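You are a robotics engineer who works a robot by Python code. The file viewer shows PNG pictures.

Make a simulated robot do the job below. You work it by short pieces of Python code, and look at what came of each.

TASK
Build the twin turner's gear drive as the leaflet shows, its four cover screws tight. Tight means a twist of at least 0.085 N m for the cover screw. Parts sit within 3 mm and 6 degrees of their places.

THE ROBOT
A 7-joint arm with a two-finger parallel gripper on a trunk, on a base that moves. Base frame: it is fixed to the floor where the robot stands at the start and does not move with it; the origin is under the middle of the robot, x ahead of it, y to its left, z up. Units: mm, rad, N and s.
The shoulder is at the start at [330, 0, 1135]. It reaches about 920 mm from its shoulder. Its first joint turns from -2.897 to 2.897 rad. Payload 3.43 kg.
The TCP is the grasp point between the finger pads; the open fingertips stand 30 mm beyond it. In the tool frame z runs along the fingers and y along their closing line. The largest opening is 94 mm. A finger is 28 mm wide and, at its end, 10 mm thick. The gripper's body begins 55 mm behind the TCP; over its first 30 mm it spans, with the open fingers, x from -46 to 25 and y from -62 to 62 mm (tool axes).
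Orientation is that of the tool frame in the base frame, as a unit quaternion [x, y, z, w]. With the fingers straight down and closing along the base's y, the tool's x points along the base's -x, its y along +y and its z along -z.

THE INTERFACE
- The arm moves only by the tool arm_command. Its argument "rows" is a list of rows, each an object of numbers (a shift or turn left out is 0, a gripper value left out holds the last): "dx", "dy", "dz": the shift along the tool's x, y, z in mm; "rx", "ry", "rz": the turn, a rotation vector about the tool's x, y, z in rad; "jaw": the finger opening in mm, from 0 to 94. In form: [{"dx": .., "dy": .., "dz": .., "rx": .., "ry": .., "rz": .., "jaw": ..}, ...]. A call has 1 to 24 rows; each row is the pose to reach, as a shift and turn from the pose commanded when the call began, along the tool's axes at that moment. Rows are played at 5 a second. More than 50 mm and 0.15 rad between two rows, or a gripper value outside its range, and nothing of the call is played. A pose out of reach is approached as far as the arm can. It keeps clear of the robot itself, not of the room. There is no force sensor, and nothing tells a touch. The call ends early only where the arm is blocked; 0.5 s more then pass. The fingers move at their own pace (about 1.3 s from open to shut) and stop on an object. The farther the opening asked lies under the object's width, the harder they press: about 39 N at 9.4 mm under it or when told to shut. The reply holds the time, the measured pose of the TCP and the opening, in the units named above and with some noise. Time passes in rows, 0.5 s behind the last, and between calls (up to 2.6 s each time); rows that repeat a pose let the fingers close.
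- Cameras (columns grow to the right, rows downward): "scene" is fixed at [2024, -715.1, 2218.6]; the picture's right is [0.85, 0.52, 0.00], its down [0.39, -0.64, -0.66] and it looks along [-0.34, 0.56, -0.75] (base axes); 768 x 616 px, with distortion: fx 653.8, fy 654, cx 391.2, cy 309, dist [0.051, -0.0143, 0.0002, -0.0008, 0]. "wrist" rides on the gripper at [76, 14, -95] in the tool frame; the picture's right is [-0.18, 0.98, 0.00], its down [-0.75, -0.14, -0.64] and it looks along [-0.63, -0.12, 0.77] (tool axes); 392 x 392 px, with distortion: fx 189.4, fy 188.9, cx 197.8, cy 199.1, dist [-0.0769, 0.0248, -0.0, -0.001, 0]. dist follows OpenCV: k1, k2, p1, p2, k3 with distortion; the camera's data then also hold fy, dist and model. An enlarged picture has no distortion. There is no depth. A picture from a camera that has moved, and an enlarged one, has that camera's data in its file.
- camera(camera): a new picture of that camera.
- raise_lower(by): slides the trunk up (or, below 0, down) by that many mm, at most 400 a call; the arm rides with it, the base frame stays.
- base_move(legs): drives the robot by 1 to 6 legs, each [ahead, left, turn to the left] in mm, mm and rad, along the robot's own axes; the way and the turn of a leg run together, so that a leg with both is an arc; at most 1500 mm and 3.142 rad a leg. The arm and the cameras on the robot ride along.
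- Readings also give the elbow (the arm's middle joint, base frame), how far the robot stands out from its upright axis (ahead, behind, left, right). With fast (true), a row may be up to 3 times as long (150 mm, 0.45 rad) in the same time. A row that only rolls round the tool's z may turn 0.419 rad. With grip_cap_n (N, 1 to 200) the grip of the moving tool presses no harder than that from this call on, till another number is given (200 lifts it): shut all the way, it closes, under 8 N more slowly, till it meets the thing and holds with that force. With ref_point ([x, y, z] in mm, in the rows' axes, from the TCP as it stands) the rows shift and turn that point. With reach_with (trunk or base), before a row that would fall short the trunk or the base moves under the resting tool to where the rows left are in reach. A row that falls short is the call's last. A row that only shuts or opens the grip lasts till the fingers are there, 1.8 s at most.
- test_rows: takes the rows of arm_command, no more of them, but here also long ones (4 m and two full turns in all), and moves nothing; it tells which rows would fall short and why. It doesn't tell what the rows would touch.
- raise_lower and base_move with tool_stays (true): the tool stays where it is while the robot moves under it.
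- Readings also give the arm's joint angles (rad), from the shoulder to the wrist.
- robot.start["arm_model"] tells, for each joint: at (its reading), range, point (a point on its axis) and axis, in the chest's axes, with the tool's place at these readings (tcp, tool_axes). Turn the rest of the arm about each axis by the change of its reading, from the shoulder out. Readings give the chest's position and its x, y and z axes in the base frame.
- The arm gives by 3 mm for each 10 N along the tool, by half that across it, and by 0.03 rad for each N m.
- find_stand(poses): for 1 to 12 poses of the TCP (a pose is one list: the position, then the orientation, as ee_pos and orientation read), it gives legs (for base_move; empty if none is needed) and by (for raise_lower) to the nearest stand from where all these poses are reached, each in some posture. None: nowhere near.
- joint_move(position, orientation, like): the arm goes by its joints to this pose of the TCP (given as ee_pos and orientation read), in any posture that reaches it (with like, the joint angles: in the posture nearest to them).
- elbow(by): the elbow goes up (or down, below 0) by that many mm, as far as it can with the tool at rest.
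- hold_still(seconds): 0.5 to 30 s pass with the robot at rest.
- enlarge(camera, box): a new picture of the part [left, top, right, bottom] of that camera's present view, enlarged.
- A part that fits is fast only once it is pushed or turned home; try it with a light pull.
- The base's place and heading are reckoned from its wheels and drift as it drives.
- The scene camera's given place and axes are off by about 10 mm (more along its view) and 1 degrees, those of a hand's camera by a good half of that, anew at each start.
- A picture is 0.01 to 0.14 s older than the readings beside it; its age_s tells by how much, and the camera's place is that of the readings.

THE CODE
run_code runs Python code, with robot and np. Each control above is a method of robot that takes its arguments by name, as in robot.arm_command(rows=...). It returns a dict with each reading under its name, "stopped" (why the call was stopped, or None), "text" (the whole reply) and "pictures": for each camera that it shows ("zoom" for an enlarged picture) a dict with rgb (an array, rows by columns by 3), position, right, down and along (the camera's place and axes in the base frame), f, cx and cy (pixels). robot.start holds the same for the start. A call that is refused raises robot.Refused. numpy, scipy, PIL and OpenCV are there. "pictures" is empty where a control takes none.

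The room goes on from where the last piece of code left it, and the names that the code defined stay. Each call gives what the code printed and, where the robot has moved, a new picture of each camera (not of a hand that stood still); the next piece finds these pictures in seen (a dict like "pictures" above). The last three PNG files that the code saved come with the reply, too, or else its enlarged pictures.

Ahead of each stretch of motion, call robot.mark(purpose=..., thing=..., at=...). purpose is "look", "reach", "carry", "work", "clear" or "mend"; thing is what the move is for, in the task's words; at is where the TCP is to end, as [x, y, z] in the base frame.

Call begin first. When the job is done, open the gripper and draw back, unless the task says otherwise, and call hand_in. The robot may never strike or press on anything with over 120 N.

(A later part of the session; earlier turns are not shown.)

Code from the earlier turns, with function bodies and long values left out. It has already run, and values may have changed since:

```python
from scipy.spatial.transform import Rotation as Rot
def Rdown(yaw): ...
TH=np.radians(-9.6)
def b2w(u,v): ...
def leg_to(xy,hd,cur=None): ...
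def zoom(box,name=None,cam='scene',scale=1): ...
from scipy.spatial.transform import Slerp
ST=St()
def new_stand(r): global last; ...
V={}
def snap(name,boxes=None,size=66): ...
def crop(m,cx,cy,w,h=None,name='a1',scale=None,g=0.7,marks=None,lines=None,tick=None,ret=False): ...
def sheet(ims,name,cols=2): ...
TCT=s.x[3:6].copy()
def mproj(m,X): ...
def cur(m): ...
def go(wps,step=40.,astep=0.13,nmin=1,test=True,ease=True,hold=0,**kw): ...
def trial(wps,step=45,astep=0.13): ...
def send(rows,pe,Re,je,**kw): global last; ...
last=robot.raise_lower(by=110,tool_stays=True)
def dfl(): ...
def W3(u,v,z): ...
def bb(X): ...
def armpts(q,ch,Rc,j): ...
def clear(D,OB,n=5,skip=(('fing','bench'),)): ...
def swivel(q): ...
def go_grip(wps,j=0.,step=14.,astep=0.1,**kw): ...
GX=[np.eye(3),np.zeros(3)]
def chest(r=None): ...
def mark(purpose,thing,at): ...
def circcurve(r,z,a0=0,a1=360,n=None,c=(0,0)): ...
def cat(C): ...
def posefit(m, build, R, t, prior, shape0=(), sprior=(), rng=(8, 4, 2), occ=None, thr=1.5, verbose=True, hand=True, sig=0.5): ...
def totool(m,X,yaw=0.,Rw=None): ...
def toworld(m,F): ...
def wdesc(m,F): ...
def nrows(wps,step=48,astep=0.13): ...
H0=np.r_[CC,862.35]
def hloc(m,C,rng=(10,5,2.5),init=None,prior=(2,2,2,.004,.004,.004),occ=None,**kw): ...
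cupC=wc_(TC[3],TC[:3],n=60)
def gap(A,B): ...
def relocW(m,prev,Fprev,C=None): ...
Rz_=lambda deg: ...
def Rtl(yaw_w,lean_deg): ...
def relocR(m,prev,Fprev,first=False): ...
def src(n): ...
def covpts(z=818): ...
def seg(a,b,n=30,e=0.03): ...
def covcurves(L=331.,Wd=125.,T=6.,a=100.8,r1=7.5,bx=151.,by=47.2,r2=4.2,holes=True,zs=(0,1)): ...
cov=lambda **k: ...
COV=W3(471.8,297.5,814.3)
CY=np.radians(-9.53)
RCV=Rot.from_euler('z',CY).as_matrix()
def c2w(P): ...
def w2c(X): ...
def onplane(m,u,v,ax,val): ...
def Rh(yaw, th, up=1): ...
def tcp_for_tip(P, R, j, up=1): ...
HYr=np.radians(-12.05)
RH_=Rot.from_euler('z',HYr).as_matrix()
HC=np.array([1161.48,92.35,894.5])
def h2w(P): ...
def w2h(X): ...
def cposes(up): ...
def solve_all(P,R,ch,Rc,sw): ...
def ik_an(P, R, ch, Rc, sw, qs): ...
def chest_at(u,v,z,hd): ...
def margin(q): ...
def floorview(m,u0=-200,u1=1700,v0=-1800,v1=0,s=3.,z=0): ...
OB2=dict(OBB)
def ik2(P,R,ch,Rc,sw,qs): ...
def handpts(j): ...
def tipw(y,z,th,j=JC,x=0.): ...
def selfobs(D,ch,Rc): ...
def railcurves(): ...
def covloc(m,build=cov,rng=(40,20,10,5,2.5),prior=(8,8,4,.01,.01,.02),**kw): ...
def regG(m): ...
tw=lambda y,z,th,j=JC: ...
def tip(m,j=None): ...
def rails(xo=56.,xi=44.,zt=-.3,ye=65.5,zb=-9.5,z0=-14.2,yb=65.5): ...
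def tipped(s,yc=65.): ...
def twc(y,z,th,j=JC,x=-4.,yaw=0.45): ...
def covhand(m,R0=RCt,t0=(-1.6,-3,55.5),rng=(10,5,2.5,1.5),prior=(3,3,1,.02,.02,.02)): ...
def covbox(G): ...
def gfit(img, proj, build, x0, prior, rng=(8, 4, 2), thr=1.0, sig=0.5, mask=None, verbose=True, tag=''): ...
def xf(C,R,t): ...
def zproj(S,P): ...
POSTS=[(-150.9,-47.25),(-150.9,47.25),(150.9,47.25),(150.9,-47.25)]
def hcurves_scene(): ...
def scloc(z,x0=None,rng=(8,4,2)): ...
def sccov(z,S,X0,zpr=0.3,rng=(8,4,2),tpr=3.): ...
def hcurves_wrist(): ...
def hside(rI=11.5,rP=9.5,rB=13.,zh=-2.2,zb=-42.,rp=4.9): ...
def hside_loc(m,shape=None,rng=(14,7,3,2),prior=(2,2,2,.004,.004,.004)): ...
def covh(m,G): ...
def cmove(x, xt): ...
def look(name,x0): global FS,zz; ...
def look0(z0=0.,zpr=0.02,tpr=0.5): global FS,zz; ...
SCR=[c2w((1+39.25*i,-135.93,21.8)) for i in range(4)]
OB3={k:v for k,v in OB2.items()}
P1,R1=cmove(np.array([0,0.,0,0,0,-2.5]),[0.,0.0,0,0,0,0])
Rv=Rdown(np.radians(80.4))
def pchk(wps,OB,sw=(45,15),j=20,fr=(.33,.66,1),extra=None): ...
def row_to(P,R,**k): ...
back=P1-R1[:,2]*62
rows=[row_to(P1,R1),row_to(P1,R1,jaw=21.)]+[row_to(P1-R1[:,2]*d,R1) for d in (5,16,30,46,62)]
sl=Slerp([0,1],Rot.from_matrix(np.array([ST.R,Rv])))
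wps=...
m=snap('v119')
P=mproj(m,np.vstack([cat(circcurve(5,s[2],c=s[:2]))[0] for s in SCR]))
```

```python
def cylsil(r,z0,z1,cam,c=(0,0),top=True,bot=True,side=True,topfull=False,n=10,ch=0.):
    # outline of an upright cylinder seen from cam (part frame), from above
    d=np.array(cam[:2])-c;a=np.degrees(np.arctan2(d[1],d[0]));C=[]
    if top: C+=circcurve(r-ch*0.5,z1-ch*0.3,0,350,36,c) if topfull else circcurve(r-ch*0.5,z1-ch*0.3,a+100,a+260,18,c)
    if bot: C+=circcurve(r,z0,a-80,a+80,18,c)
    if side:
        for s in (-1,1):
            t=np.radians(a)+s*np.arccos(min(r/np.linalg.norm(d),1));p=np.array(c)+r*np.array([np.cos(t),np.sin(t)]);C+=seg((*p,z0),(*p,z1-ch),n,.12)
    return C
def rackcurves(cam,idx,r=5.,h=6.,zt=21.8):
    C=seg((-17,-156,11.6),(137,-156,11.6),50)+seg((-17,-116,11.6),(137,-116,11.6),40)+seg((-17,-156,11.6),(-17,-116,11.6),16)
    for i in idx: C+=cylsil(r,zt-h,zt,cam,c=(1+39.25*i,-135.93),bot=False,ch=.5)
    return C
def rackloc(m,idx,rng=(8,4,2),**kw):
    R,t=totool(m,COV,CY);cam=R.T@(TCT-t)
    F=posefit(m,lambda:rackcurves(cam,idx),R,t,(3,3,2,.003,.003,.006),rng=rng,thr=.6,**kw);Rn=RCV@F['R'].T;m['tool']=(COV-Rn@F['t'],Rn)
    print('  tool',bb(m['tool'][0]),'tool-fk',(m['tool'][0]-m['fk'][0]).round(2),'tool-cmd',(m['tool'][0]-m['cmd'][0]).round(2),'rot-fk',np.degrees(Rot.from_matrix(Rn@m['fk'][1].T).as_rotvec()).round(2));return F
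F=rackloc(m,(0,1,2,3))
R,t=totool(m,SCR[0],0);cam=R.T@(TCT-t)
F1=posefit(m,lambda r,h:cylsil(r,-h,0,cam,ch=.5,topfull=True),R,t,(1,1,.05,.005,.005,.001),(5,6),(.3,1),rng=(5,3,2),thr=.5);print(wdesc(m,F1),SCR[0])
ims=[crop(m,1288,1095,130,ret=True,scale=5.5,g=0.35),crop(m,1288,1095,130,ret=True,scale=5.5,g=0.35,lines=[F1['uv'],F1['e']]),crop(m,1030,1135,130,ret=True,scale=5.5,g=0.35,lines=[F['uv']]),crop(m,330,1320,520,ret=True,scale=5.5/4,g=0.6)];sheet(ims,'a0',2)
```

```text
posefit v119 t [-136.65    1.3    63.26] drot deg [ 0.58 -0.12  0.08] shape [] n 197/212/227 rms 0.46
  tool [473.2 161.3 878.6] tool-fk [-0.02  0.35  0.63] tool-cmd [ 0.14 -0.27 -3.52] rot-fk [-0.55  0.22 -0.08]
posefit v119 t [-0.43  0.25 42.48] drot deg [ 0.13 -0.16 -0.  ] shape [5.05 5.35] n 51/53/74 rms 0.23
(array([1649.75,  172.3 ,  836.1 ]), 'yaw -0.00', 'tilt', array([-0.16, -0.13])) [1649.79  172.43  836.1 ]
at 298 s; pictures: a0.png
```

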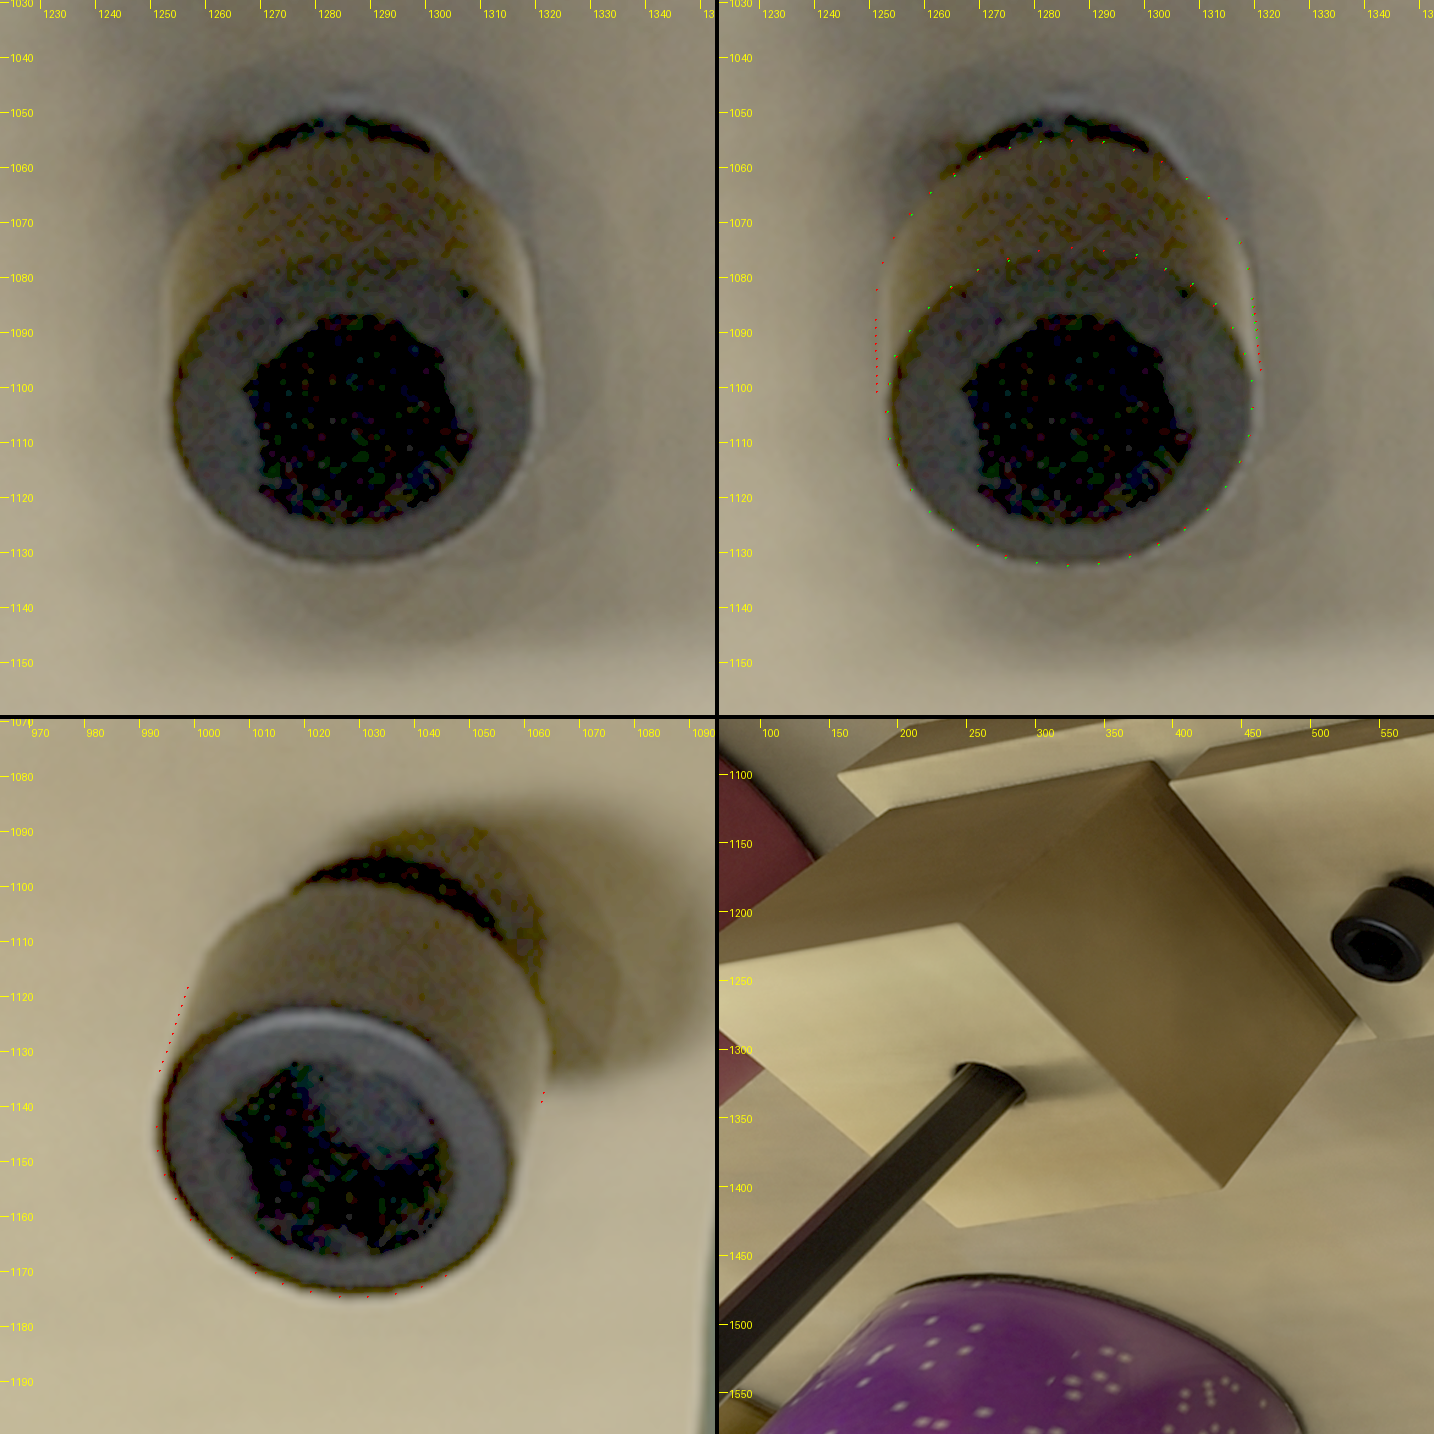

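```python
P=ST.p+ST.R@[F1['t'][0],F1['t'][1],18.8]
go_grip([(P,None)],0.,7)
print(dfl());assert 7<last['grip_width']<11.5
mark('carry','cover screw',h2w((150.9,-47.25,35)))
go([(ST.p+[0,0,14],None,None,5),(ST.p+[0,0,34],None,None,12)],10)
m=snap('v120',[(150,120,260,230)]);crop(m,1280,1060,260,'a0',g=0.45)
```

```text
t=299.6 stopped=None fk=[1650.54  172.43  860.33] ee=[1660.9, 169.2, 861.6] fk-cmd=[ 0.93 -0.47 -2.97] rot(mrad,tool)=[ 3.62 -3.31 -3.4 ] grip=8.4 q=[1.014, 1.686, -1.592, 0.775, -1.48, 1.637, -2.63] trunk=[-192.0, 418.0]
[ 0.31 -0.99  2.97]
 t=301.3 stopped=None fk=[1649.9   174.49  896.24] ee=[1662.1, 172.1, 896.5] fk-cmd=[ 0.29  1.59 -1.06] rot(mrad,tool)=[ 3.25 -2.88 -4.39] grip=8.4 q=[0.991, 1.735, -1.578, 0.721, -1.461, 1.688, -2.658] trunk=[-192.0, 418.0]
Traceback (most recent call last):
  File "code271", line 6, in <module>
    m=snap('v120',[(150,120,260,230)]);crop(m,1280,1060,260,'a0',g=0.45)
                                       ~~~~^^^^^^^^^^^^^^^^^^^^^^^^^^^^^
  File "code25", line 4, in crop
    h=h or w;scale=scale or min(8,900/max(w,h))
                                      ~~~^^^^^
TypeError: '>' not supported between instances of 'str' and 'int'
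at 301 s; pictures: scene, wrist, 4158_zoom.png, 4159_zoom.png, 4160_zoom.png
```

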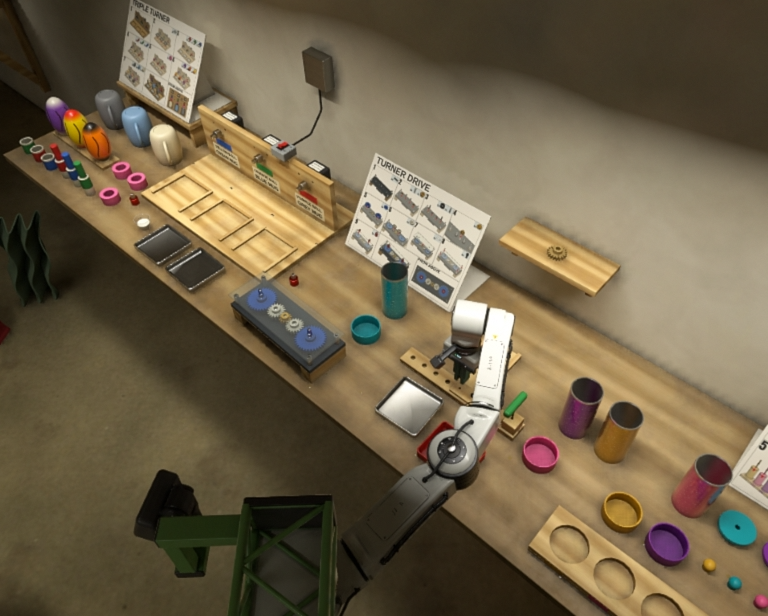

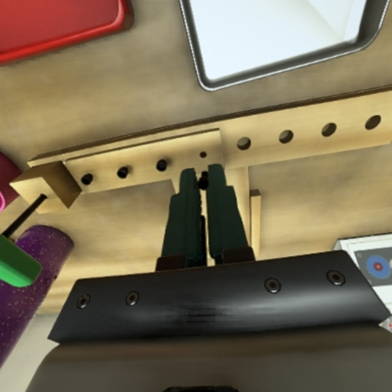

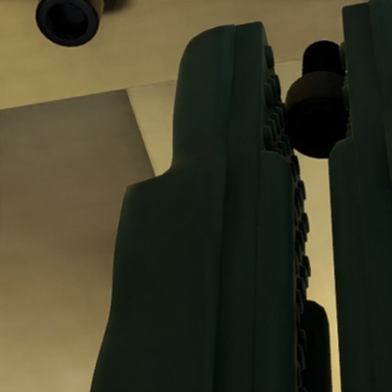

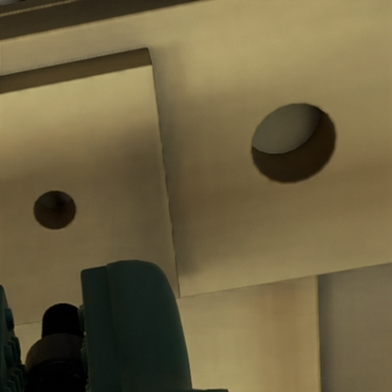

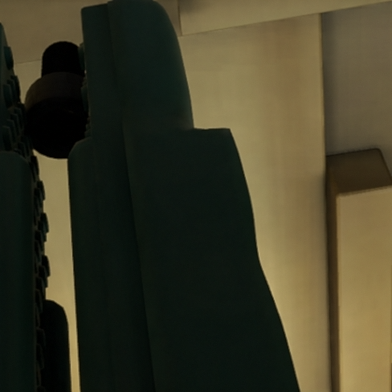

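```python
m=V['v120']
RS0=np.diag([1.,-1,-1])  # screw frame (z up) in the tool frame
def screwcurves(L=12.,rs=3.,h=6.,cam=(76,-14,120)):
    C=cylsil(5.,-h+.4,0,cam,ch=.5,side=False)
    a=np.degrees(np.arctan2(cam[1],cam[0]))
    C+=circcurve(rs-.15,-h-L+.3,a-70,a+70,16)
    for s in (-1,1):
        t=np.radians(a+s*88);p=rs*np.array([np.cos(t),np.sin(t)]);C+=seg((*p,-h-L+1),(*p,-h-6.5),8,.05)
    return C
F2=posefit(m,screwcurves,RS0,np.array([0,0,24.6]),(1,.5,.5,.01,.02,.001),(12,3,6),(3,.3,.2),rng=(8,5,3,2),thr=.5)
ims=[crop(m,1283,1115,170,ret=True,scale=4.2,g=0.35),crop(m,1283,1115,170,ret=True,scale=4.2,g=0.35,lines=[F2['uv'],F2['e']])];sheet(ims,'a0',2)
zs_=zoom([435,355,495,405],'a1')
```

```text
posefit v120 t [ 0.5   0.28 24.43] drot deg [-1.06  0.59 -0.  ] shape [11.19  2.81  6.22] n 27/27/28 rms 0.21
at 301 s; pictures: a0.png, a1.png
```

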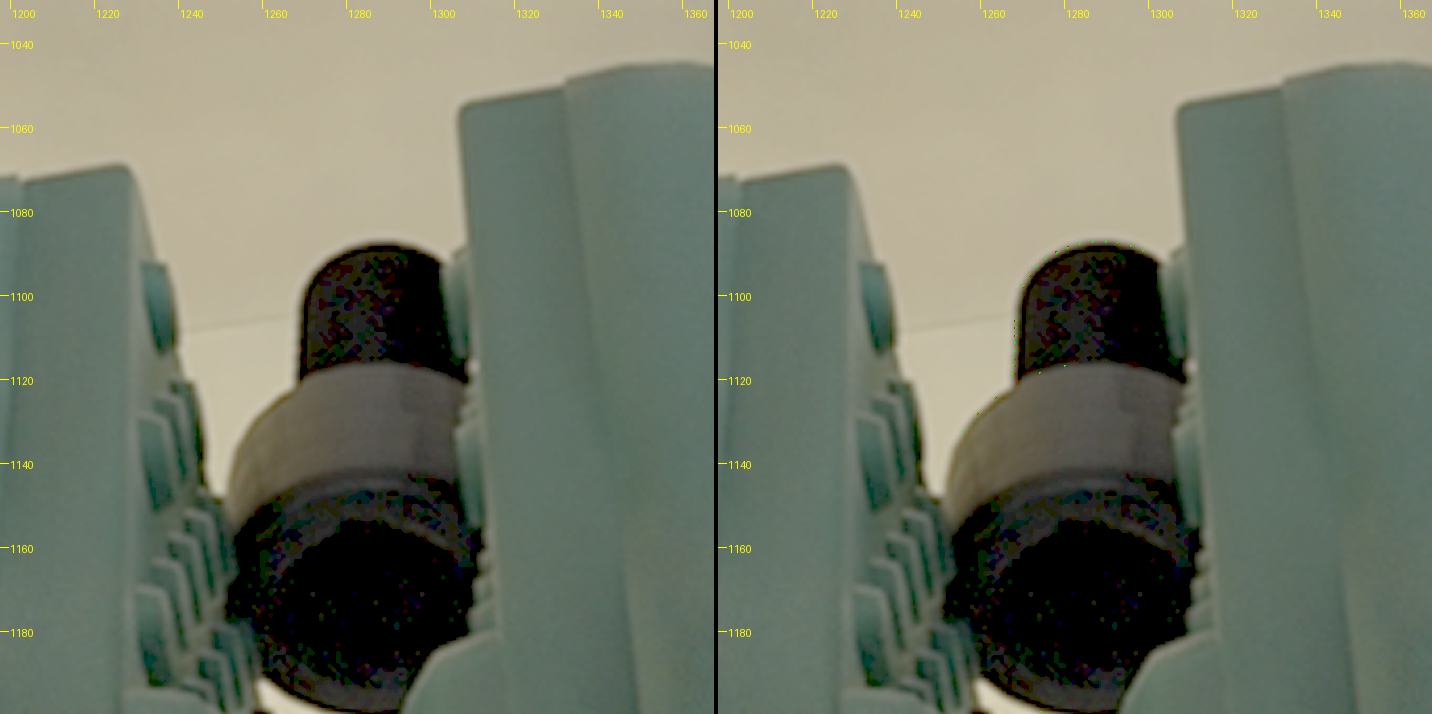

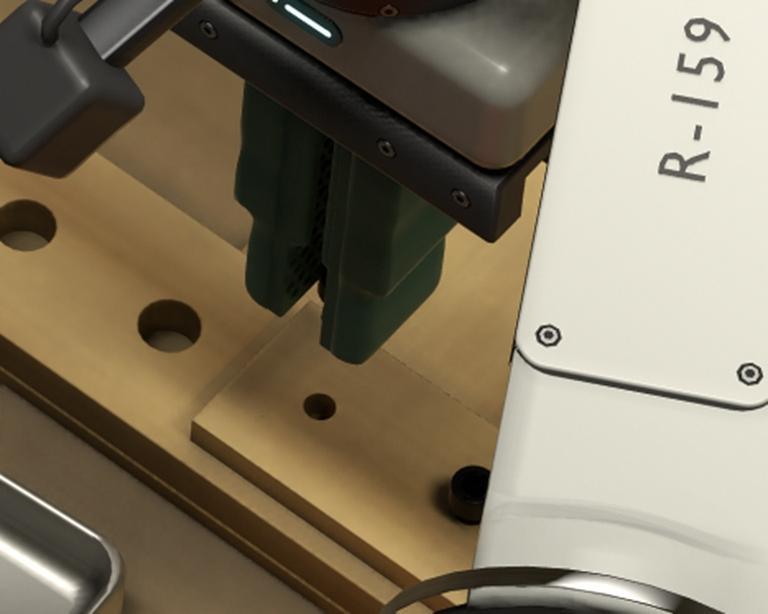

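```python
mark('carry','cover screw',h2w((150.9,-47.25,42)))
r=robot.raise_lower(by=150);new_stand(r)
def base_to(u,v,hd_deg=None):
    gy=np.arctan2(GX[0][1,0],GX[0][0,0]);hraw=last['robot x, y, heading'][2];hd=hraw+gy if hd_deg is None else TH+np.radians(hd_deg)
    Bm=b2w(u,v)-330*np.array([np.cos(hd),np.sin(hd)]);Braw=(GX[0].T@(np.r_[Bm,0]-GX[1]))[:2];return leg_to(Braw,hd-gy)
leg=base_to(300,-370);print(leg)
r=robot.base_move(legs=[leg]);new_stand(r);print(r['text']);print(bb(ST.p),bb(chest()[0]))
assert 7<last['grip_width']<11
def q_for(P,yaw,q=None,sw=3):
    return ik2(P,Rdown(np.radians(yaw)),*chest(),sw,np.array(last['joint angles']) if q is None else q)[0]
for nm,P in [('LF',h2w((*POSTS[0],40))),('LB',h2w((*POSTS[1],40))),('RB',h2w((*POSTS[2],40))),('RF',h2w((*POSTS[3],40))),('s2',SCR[1]+[0,0,25]),('s4',SCR[3]+[0,0,25])]:
    q=q_for(P,80.4);D=armpts(q,*chest(),10);print(nm,q.round(2),'yaw at q7=0: %.1f'%(80.4+np.degrees(q[6])),selfobs(D,*chest()))
```

```text
[280.47249043179073, 145.44702678488323, 0.0]
time: 306.8
ee_pos: [1388.9, 334.6, 1045.7]
orientation: [-0.634, 0.773, -0.001, 0.002]
grip_width: 8.4
joint angles: [0.991, 1.749, -1.602, 0.721, -1.435, 1.682, -2.66]
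elbow: [1506.1, 29.2, 1212.0]
trunk travel left (down, up): [-340.0, 270.0]
robot x, y, heading: [1557.5, -599.3, 2.121]
stands out: [935.0, 450.0, 321.0, 451.0]
chest position: [1386.1, -317.0, 1145.0]
chest axes: [[-0.5243, 0.8515, -0.0003], [-0.8515, -0.5243, 0.0001], [-0.0001, 0.0003, 1.0]]
[ 173.2  268.1 1046.8] [ 302.  -371.4 1145. ]
LF [ 0.53  1.6  -1.63  1.32 -1.53  1.52 -1.59] yaw at q7=0: -10.7 (109.2, 'upper', 'head')
LB [ 0.52  1.59 -1.63  1.02 -1.52  1.53 -1.88] yaw at q7=0: -27.4 (109.0, 'upper', 'head')
RB [ 1.34  1.61 -1.62  1.82 -1.55  1.52 -1.91] yaw at q7=0: -29.1 (142.3, 'upper', 'head')
RF [ 1.36  1.61 -1.61  2.12 -1.56  1.51 -1.63] yaw at q7=0: -13.2 (143.3, 'upper', 'head')
s2 [ 1.8   1.49 -1.69  1.23 -1.6   1.43 -2.95] yaw at q7=0: -88.4 (132.9, 'upper', 'col')
s4 [ 1.84  1.49 -1.68  1.05 -1.58  1.43 -3.16] yaw at q7=0: -100.9 (127.8, 'upper', 'col')
at 307 s; pictures: scene, wrist
```

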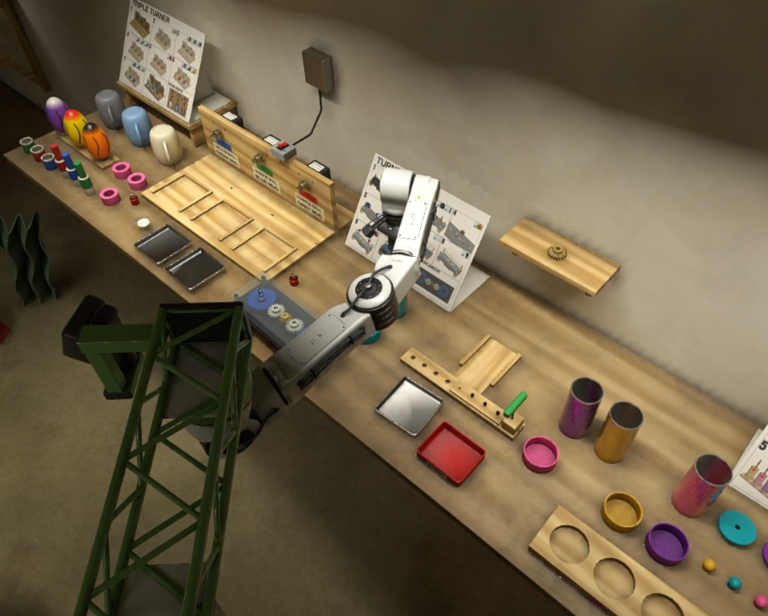

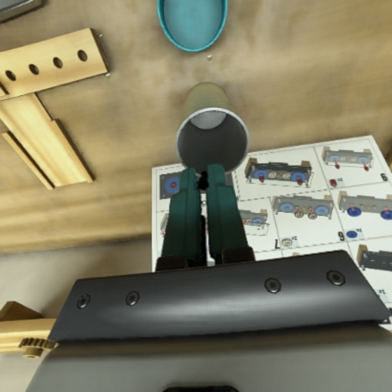

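```python
m=snap('v121')
def rk(): return seg((-160,-111,4.7),(-20,-111,4.7),40)+seg((-160,-161,4.7),(-20,-161,4.7),40)+seg((-56,-64,-.2),(-56,64,-.2),30)+seg((-44.4,-64,-.2),(-44.4,64,-.2),30)
cupw=[(P+H0,T) for P,T in cupC]
Cw=xf(rk(),RCV,COV)+cupw
crop(m,1100,600,2100,1150,'a0',scale=0.6,lines=[mproj(m,cat(Cw)[0])])
```

```text
at 307 s; pictures: a0.png
```

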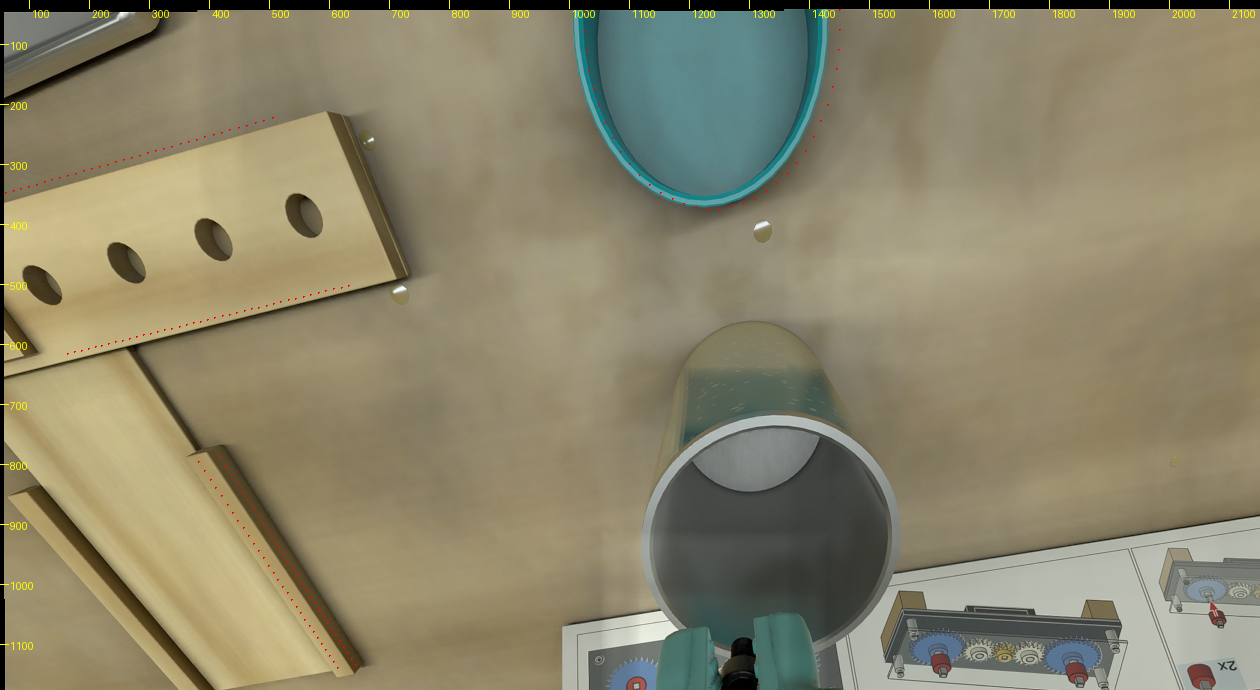

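```python
def wloc(m,Cw,rng=(22,12,6,3,2),prior=(5,5,1.5,.003,.003,.01),**kw):
    return hloc(m,[(P-H0,T) for P,T in Cw],rng=rng,prior=prior,**kw)
F=wloc(m,Cw,thr=0.8);crop(m,800,600,1500,1150,'a0',scale=0.7,lines=[F['uv']])
print(F['n'])
```

```text
posefit v121 t [-1.12 -4.9   1.56] drot deg [-0.05 -0.12  0.25] shape [] n 144/147/165 rms 0.27
  tool [1367.    327.12 1048.38] tool-fk [-5.02 -0.32  1.55] tool-cmd [-5.02 -0.32  1.55] rot-fk deg [ 0.05  0.12 -0.25]
144
at 307 s; pictures: a0.png
```

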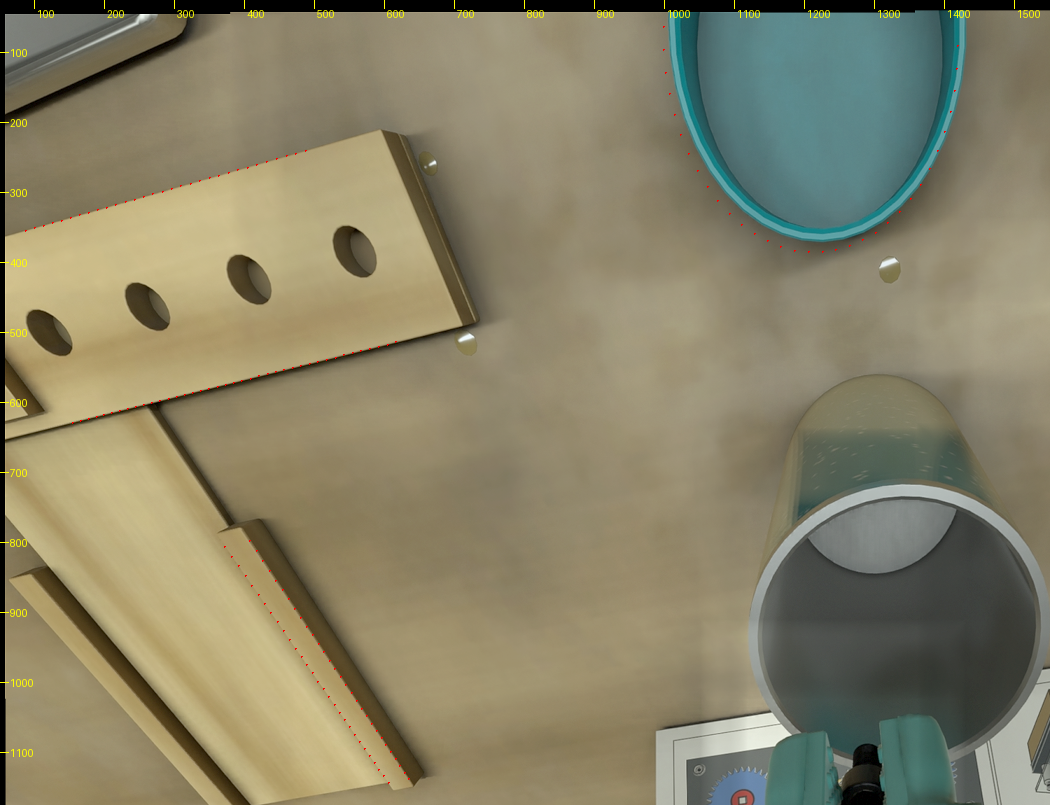

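```python
m.pop('tool');Cw=xf(rk()[:2],RCV,COV)+cupw
m['tool']=(m['fk'][0]+[-2.5,-2,0],m['fk'][1])
F=wloc(m,Cw,rng=(10,6,3,2),thr=0.8);crop(m,800,400,1500,750,'a0',scale=0.7,lines=[F['uv']])
```

```text
posefit v121 t [1.22 0.99 1.31] drot deg [-0.03 -0.09  0.24] shape [] n 92/96/106 rms 0.33
  tool [1370.69  326.49 1048.14] tool-fk [-1.33 -0.96  1.31] tool-cmd [-1.33 -0.96  1.31] rot-fk deg [ 0.03  0.09 -0.24]
at 307 s; pictures: a0.png
```

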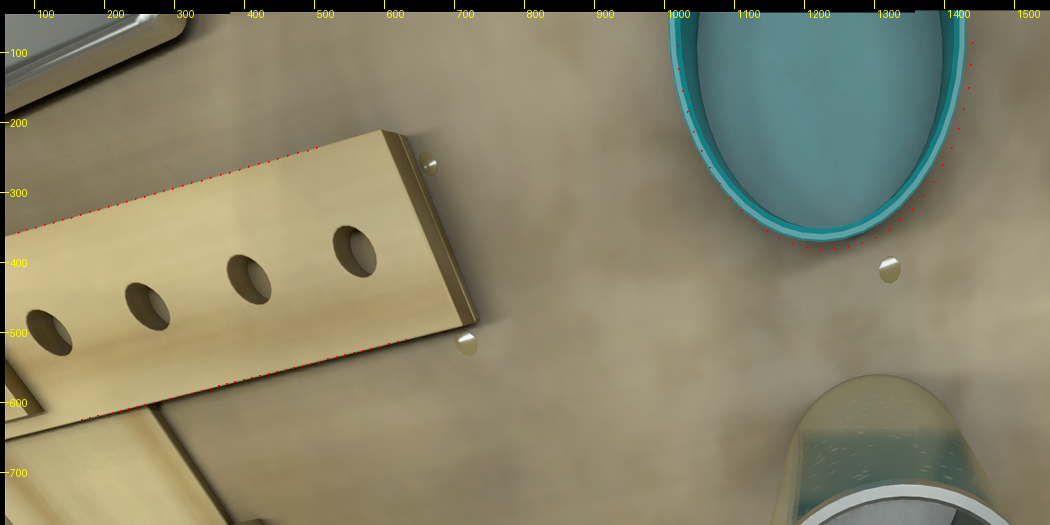

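```python
best=None
for yw in (-1.8,-1.2,-.6):
  for dx in (-4,-2):
    m['tool']=(m['fk'][0]+[dx,-2,0.5],Rz_(yw)@m['fk'][1])
    F=wloc(m,Cw,rng=(10,6,3,2),prior=(5,5,1,.003,.003,.03),thr=0.8,verbose=False)
    if best is None or F['n']>best[0]['n']: best=(F,m['tool'])
F,m['tool']=best;print(F['n']);crop(m,800,600,1500,1150,'a0',scale=0.7,lines=[F['uv'],mproj(m,c2w(cat(rk()[2:])[0]))])
```

```text
tool [1367.54  326.09 1048.33] tool-fk [-4.48 -1.35  1.51] tool-cmd [-4.48 -1.35  1.51] rot-fk deg [-0.06 -0.08 -1.84]
  tool [1369.69  328.26 1047.92] tool-fk [-2.33  0.81  1.09] tool-cmd [-2.33  0.81  1.09] rot-fk deg [-0.01 -0.3  -2.07]
  tool [1367.5   327.26 1048.53] tool-fk [-4.52 -0.18  1.71] tool-cmd [-4.52 -0.18  1.71] rot-fk deg [-0.12 -0.04 -1.05]
  tool [1370.25  326.02 1049.16] tool-fk [-1.77 -1.43  2.33] tool-cmd [-1.77 -1.43  2.33] rot-fk deg [-0.13 -0.13 -0.7 ]
  tool [1367.06  325.96 1048.38] tool-fk [-4.96 -1.49  1.55] tool-cmd [-4.96 -1.49  1.55] rot-fk deg [ 0.03 -0.04  0.01]
  tool [1371.42  325.86 1047.13] tool-fk [-0.6  -1.59  0.3 ] tool-cmd [-0.6  -1.59  0.3 ] rot-fk deg [-0.04  0.01 -0.34]
55
at 307 s; pictures: a0.png
```

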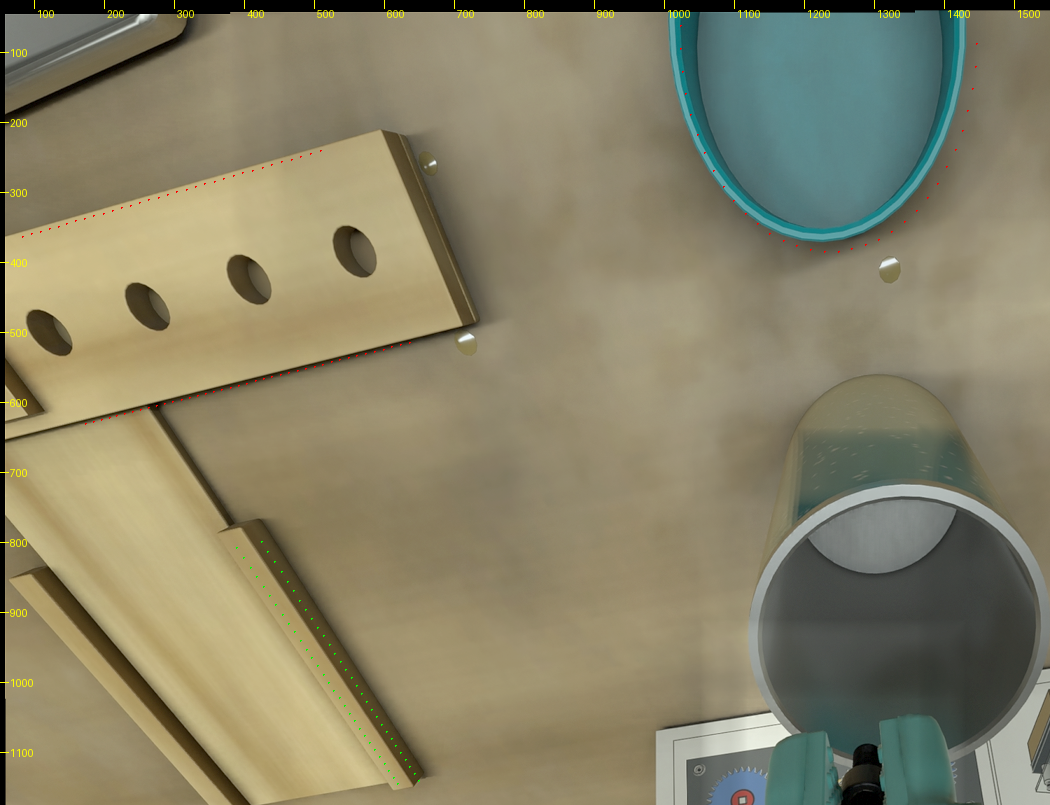

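```python
m['tool']=(m['fk'][0]+[-2.8,-1.8,0.5],Rz_(-0.2)@m['fk'][1]);regG(m)
YW=131.
Rr=Rdown(np.radians(YW));Ph=h2w((150.9,47.25+1.2,6+41.7+9))
wps=[(W3(165,160,1020),Rdown(np.radians(105))),(Ph+[0,6,22],Rr),(Ph,Rr,None,10)]
mark('carry','cover screw',h2w((150.9,47.25,41)))
go(wps,40,0.13);assert 7<last['grip_width']<11
m=snap('v122');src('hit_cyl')
P=mproj(m,h2w(cat(cov()+circcurve(7.5,0,c=POSTS[2]))[0]))
crop(m,1285,1000,1100,900,'a0',scale=1,lines=[P]);crop(m,1285,1040,300,name='a1',g=0.6)
```

```text
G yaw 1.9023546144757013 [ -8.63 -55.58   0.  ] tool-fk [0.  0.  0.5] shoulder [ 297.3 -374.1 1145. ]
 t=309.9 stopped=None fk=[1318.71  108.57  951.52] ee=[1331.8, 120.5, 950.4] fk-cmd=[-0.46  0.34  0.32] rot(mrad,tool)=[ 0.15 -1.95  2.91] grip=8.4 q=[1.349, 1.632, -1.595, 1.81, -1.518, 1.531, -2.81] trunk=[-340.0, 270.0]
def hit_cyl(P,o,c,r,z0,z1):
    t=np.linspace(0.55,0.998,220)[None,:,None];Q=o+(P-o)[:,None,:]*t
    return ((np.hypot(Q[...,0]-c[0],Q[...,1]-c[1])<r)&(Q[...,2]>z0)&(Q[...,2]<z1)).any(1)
at 310 s; pictures: scene, wrist, a0.png, a1.png
```

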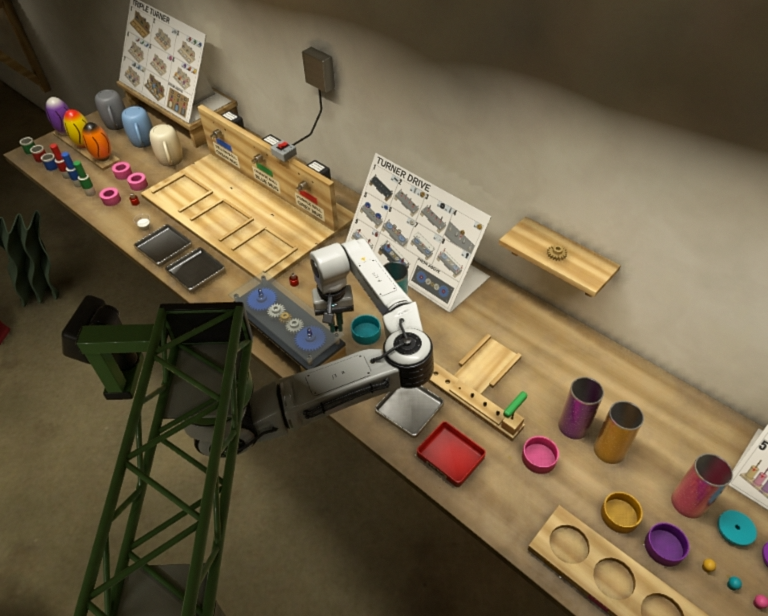

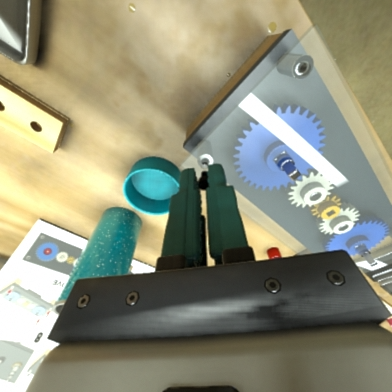

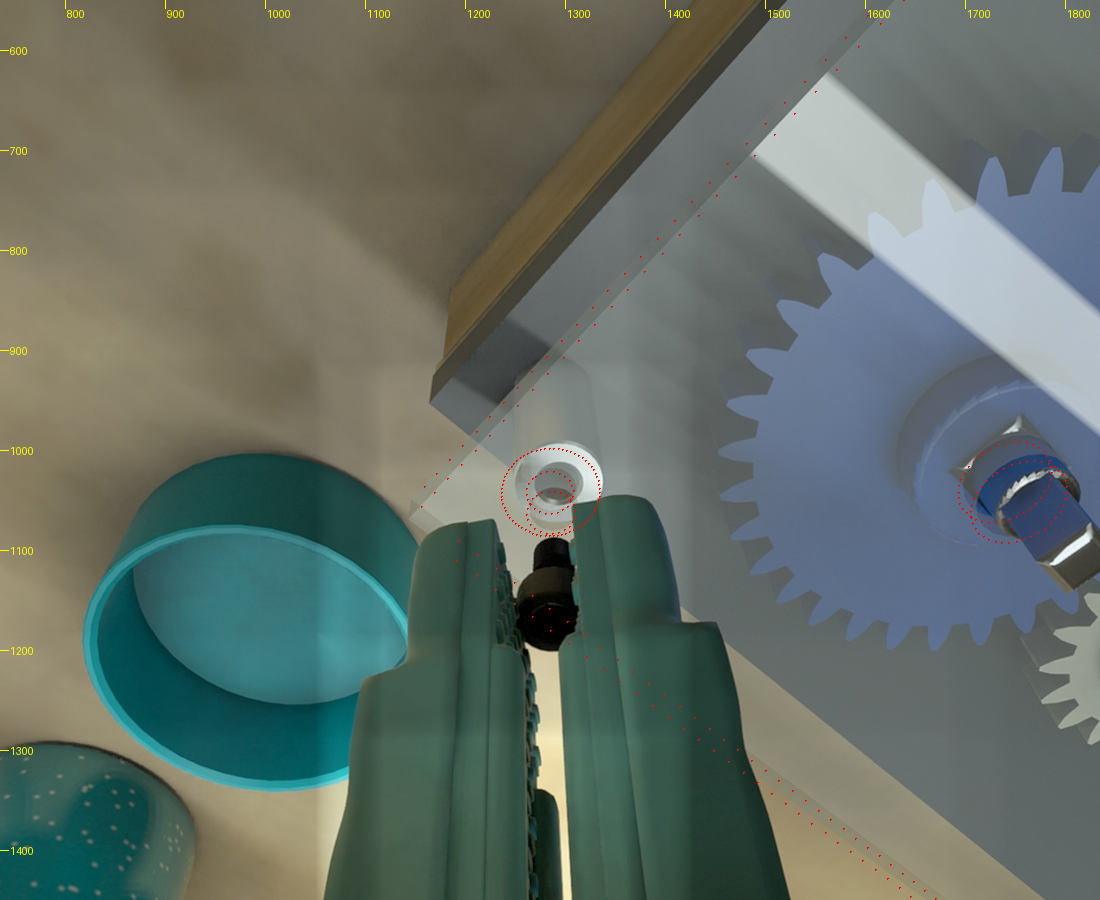

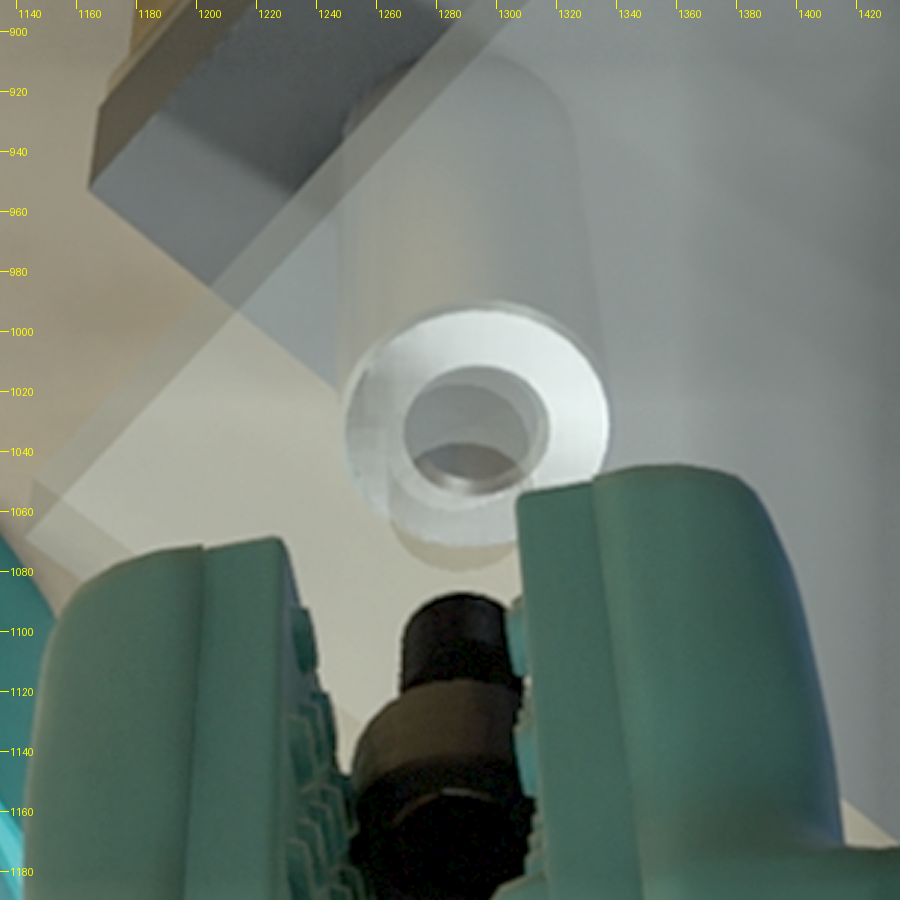

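```python
def htop(ro=6.75):
    z=-32.15;C=seg((-166,-63,z),(166,-63,z),110)+seg((-166,63,z),(166,63,z),110)+seg((166.1,-63,z),(166.1,63,z),60)+seg((-166,-63,z),(-166,63,z),60)
    for c in POSTS: C+=circcurve(ro,0,0,350,36,c=c)+circcurve(3.67,0,0,345,24,c=c)
    return C
def htop_loc(m,rng=(14,7,3,2),prior=(3,3,2,.003,.003,.008),init=None,**kw):
    if init is not None: m['tool']=(m['fk'][0]+V[init]['tool'][0]-V[init]['fk'][0],V[init]['tool'][1]@V[init]['fk'][1].T@m['fk'][1])
    R,t=totool(m,HC,HYr);p0=cur(m)[0];c=w2h(p0)*[1,1,0]
    Cs=[(P-c,T) for P,T in htop()];t=t+R@c
    F=posefit(m,lambda:Cs,R,t,prior,rng=rng,thr=0.8,**kw)
    Rn=RH_@F['R'].T;m['tool']=(h2w(c)-Rn@F['t'],Rn)
    print('  tool',w2h(m['tool'][0]).round(2),'tool-fk',(m['tool'][0]-m['fk'][0]).round(2),'tool-cmd',(m['tool'][0]-m['cmd'][0]).round(2),'rot-fk',np.degrees(Rot.from_matrix(Rn@m['fk'][1].T).as_rotvec()).round(2),'axis',np.degrees(RH_.T@Rn[:,2])[:2].round(2));return F
def covtop(m,x0,rng=(5,3,2)):
    R,t=totool(m,h2w((x0[0],x0[1],0)),HYr+x0[2]/1000)
    G=posefit(m,cov,R,t,(1,1,.02,1e-4,1e-4,.005),rng=rng,thr=0.35,verbose=False);Rw,X=toworld(m,G);h=w2h(X);yw=1000*Rot.from_matrix(RH_.T@Rw).as_rotvec()[2]
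    offs=np.array([h[:2]+yw/1000*np.array([-c[1],c[0]]) for c in POSTS]);print('  cover',h.round(2),'yaw %.2f'%yw,'n',G['n'],'hole offsets LF,LB,RB,RF',offs.round(2).tolist());G['x']=np.r_[h[:2],yw];G['offs']=offs;return G
SL=11.3
def screwfit(m,t0=(0,0,24.5)):
    F=posefit(m,lambda:screwcurves(SL,2.85,6.1),RS0,np.array(t0,float),(1,.5,.7,.01,.02,.001),rng=(6,4,2),thr=.5)
    F['tip']=F['t']+F['R']@[0,0,-6.1-SL];print('  screw tip in tool',F['tip'].round(2));return F
F=htop_loc(m);Gc=covtop(m,(0.2,0.8,3.9));Fs=screwfit(m,F2['t'])
ims=[crop(m,1290,1080,220,ret=True,scale=4,g=0.6,lines=[F['uv'],Gc['uv'],Fs['uv']]),crop(m,1600,700,1400,ret=True,scale=880/1400,g=0.6,lines=[F['uv'],Gc['uv']])];sheet(ims,'a0',2)
```

```text
posefit v122 t [ 0.78  1.37 58.64] drot deg [ 0.25 -0.12  0.13] shape [] n 224/239/357 rms 0.50
  tool [150.8   50.43  58.63] tool-fk [0.78 1.61 1.61] tool-cmd [0.31 1.96 1.93] rot-fk [-0.21  0.17 -0.13] axis [-0.21 -0.17]
  cover [ 0.26  1.21 -0.  ] yaw 2.10 n 265 hole offsets LF,LB,RB,RF [[0.36, 0.9], [0.16, 0.9], [0.16, 1.53], [0.36, 1.53]]
posefit v122 t [ 0.87  0.36 23.99] drot deg [-0.96  1.05 -0.  ] shape [] n 28/28/29 rms 0.24
  screw tip in tool [ 0.55  0.65 41.38]
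at 310 s; pictures: a0.png
```

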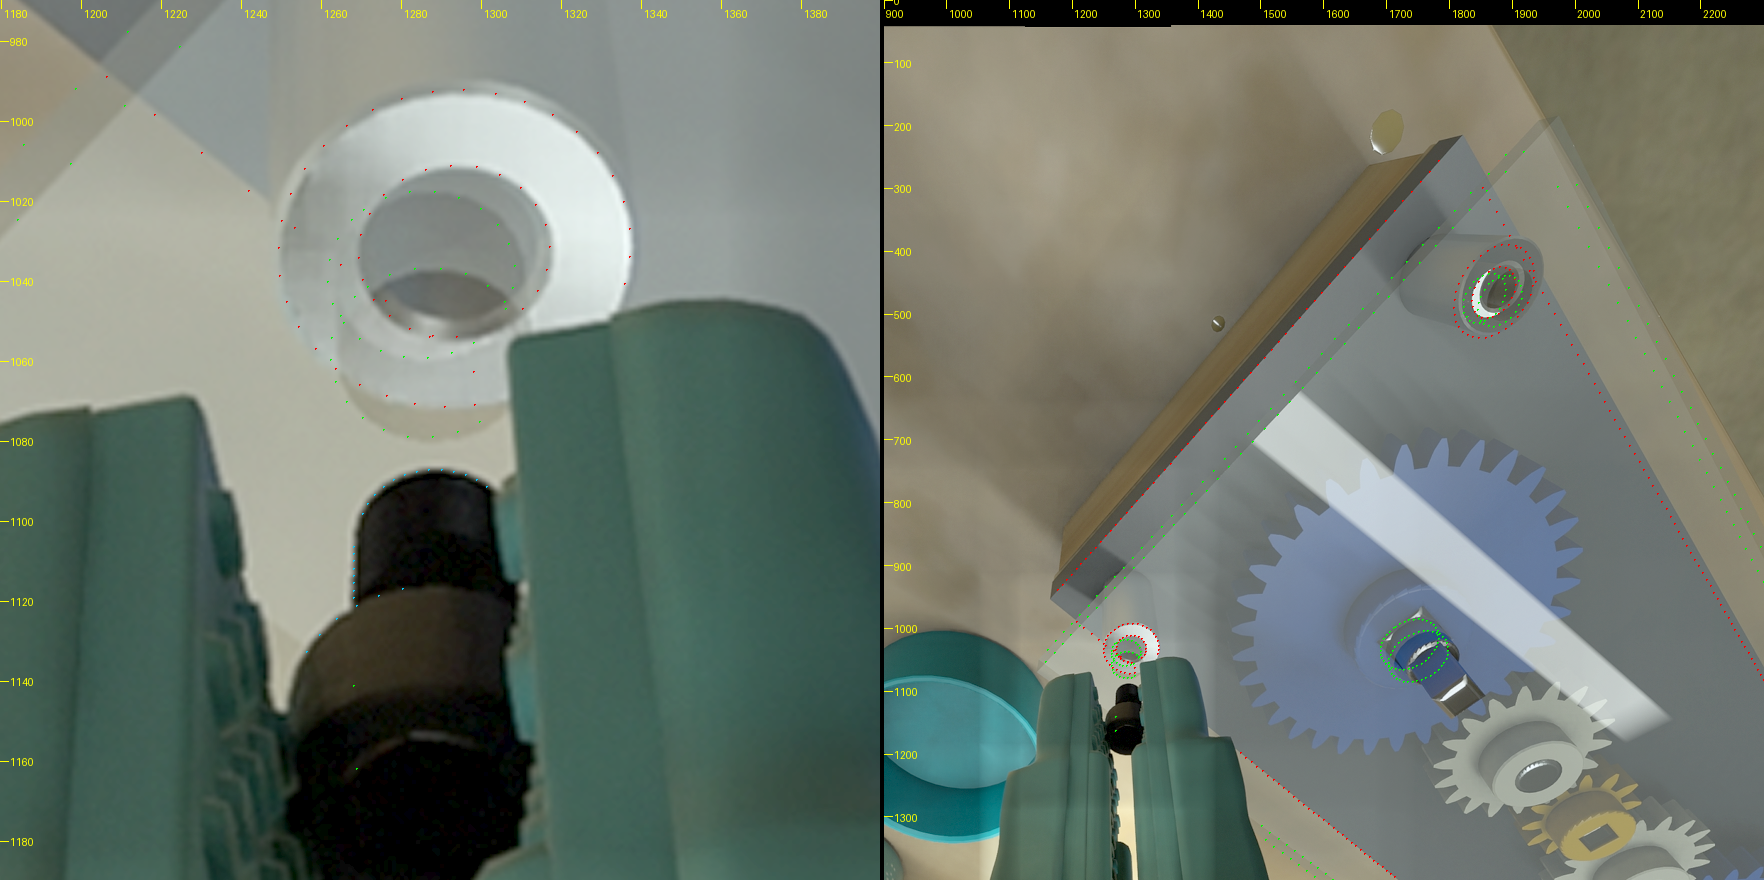

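```python
regG(m)
def tipcmd(m,tip_t,Xh):
    p0,R0=cur(m);return ST.p+(h2w(Xh)-(p0+R0@tip_t))
hole=np.array(POSTS[2])+Gc['offs'][2]
go([(tipcmd(m,Fs['tip'],(*hole,9)),None,None,4),(tipcmd(m,Fs['tip'],(*hole,3.2)),None,None,2.5)],3)
def slook(name,k,prev,x0,t0,boxes=None,show=True):
    m=snap(name,boxes);F=htop_loc(m,rng=(10,5,2.5),init=prev);Gc=covtop(m,x0);Fs=screwfit(m,t0)
    p,R=cur(m);print('  tip rel. post',(w2h(p+R@Fs['tip'])-[*POSTS[k],0]).round(2))
    if show: sheet([crop(m,1285,1110,220,ret=True,scale=3.6,g=0.6),crop(m,1285,1110,220,ret=True,scale=3.6,g=0.6,lines=[F['uv'],Gc['uv'],Fs['uv']])],'a0',2)
    return m,Gc,Fs
m,Gc,Fs=slook('v123',2,'v122',Gc['x'],Fs['t'])
```

```text
G yaw 1.7740892373694783 [ -8.22 -51.     0.  ] tool-fk [0.   0.   1.61] shoulder [ 297.3 -372.9 1145. ]
 t=311.4 stopped=None fk=[1319.42  110.51  937.22] ee=[1331.8, 120.8, 936.3] fk-cmd=[-0.74  1.4   0.08] rot(mrad,tool)=[-1.81  0.44  6.12] grip=8.4 q=[1.346, 1.613, -1.618, 1.806, -1.539, 1.515, -2.808] trunk=[-340.0, 270.0]
posefit v123 t [ 0.8  -0.34 42.87] drot deg [-0.07  0.08 -0.2 ] shape [] n 254/273/301 rms 0.36
  tool [149.89  51.15  42.87] tool-fk [-0.68  0.57  0.15] tool-cmd [-1.41  1.97  0.23] rot-fk [-0.16  0.08  0.2 ] axis [-0.08 -0.27]
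  cover [0.22 1.12 0.09] yaw 4.38 n 286 hole offsets LF,LB,RB,RF [[0.43, 0.46], [0.01, 0.46], [0.01, 1.79], [0.43, 1.79]]
posefit v123 t [ 0.94  0.35 23.99] drot deg [-0.54  2.5   0.  ] shape [] n 25/25/28 rms 0.37
  screw tip in tool [ 0.18  0.51 41.37]
  tip rel. post [-1.23  3.18  1.51]
at 311 s; pictures: scene, wrist, a0.png
```

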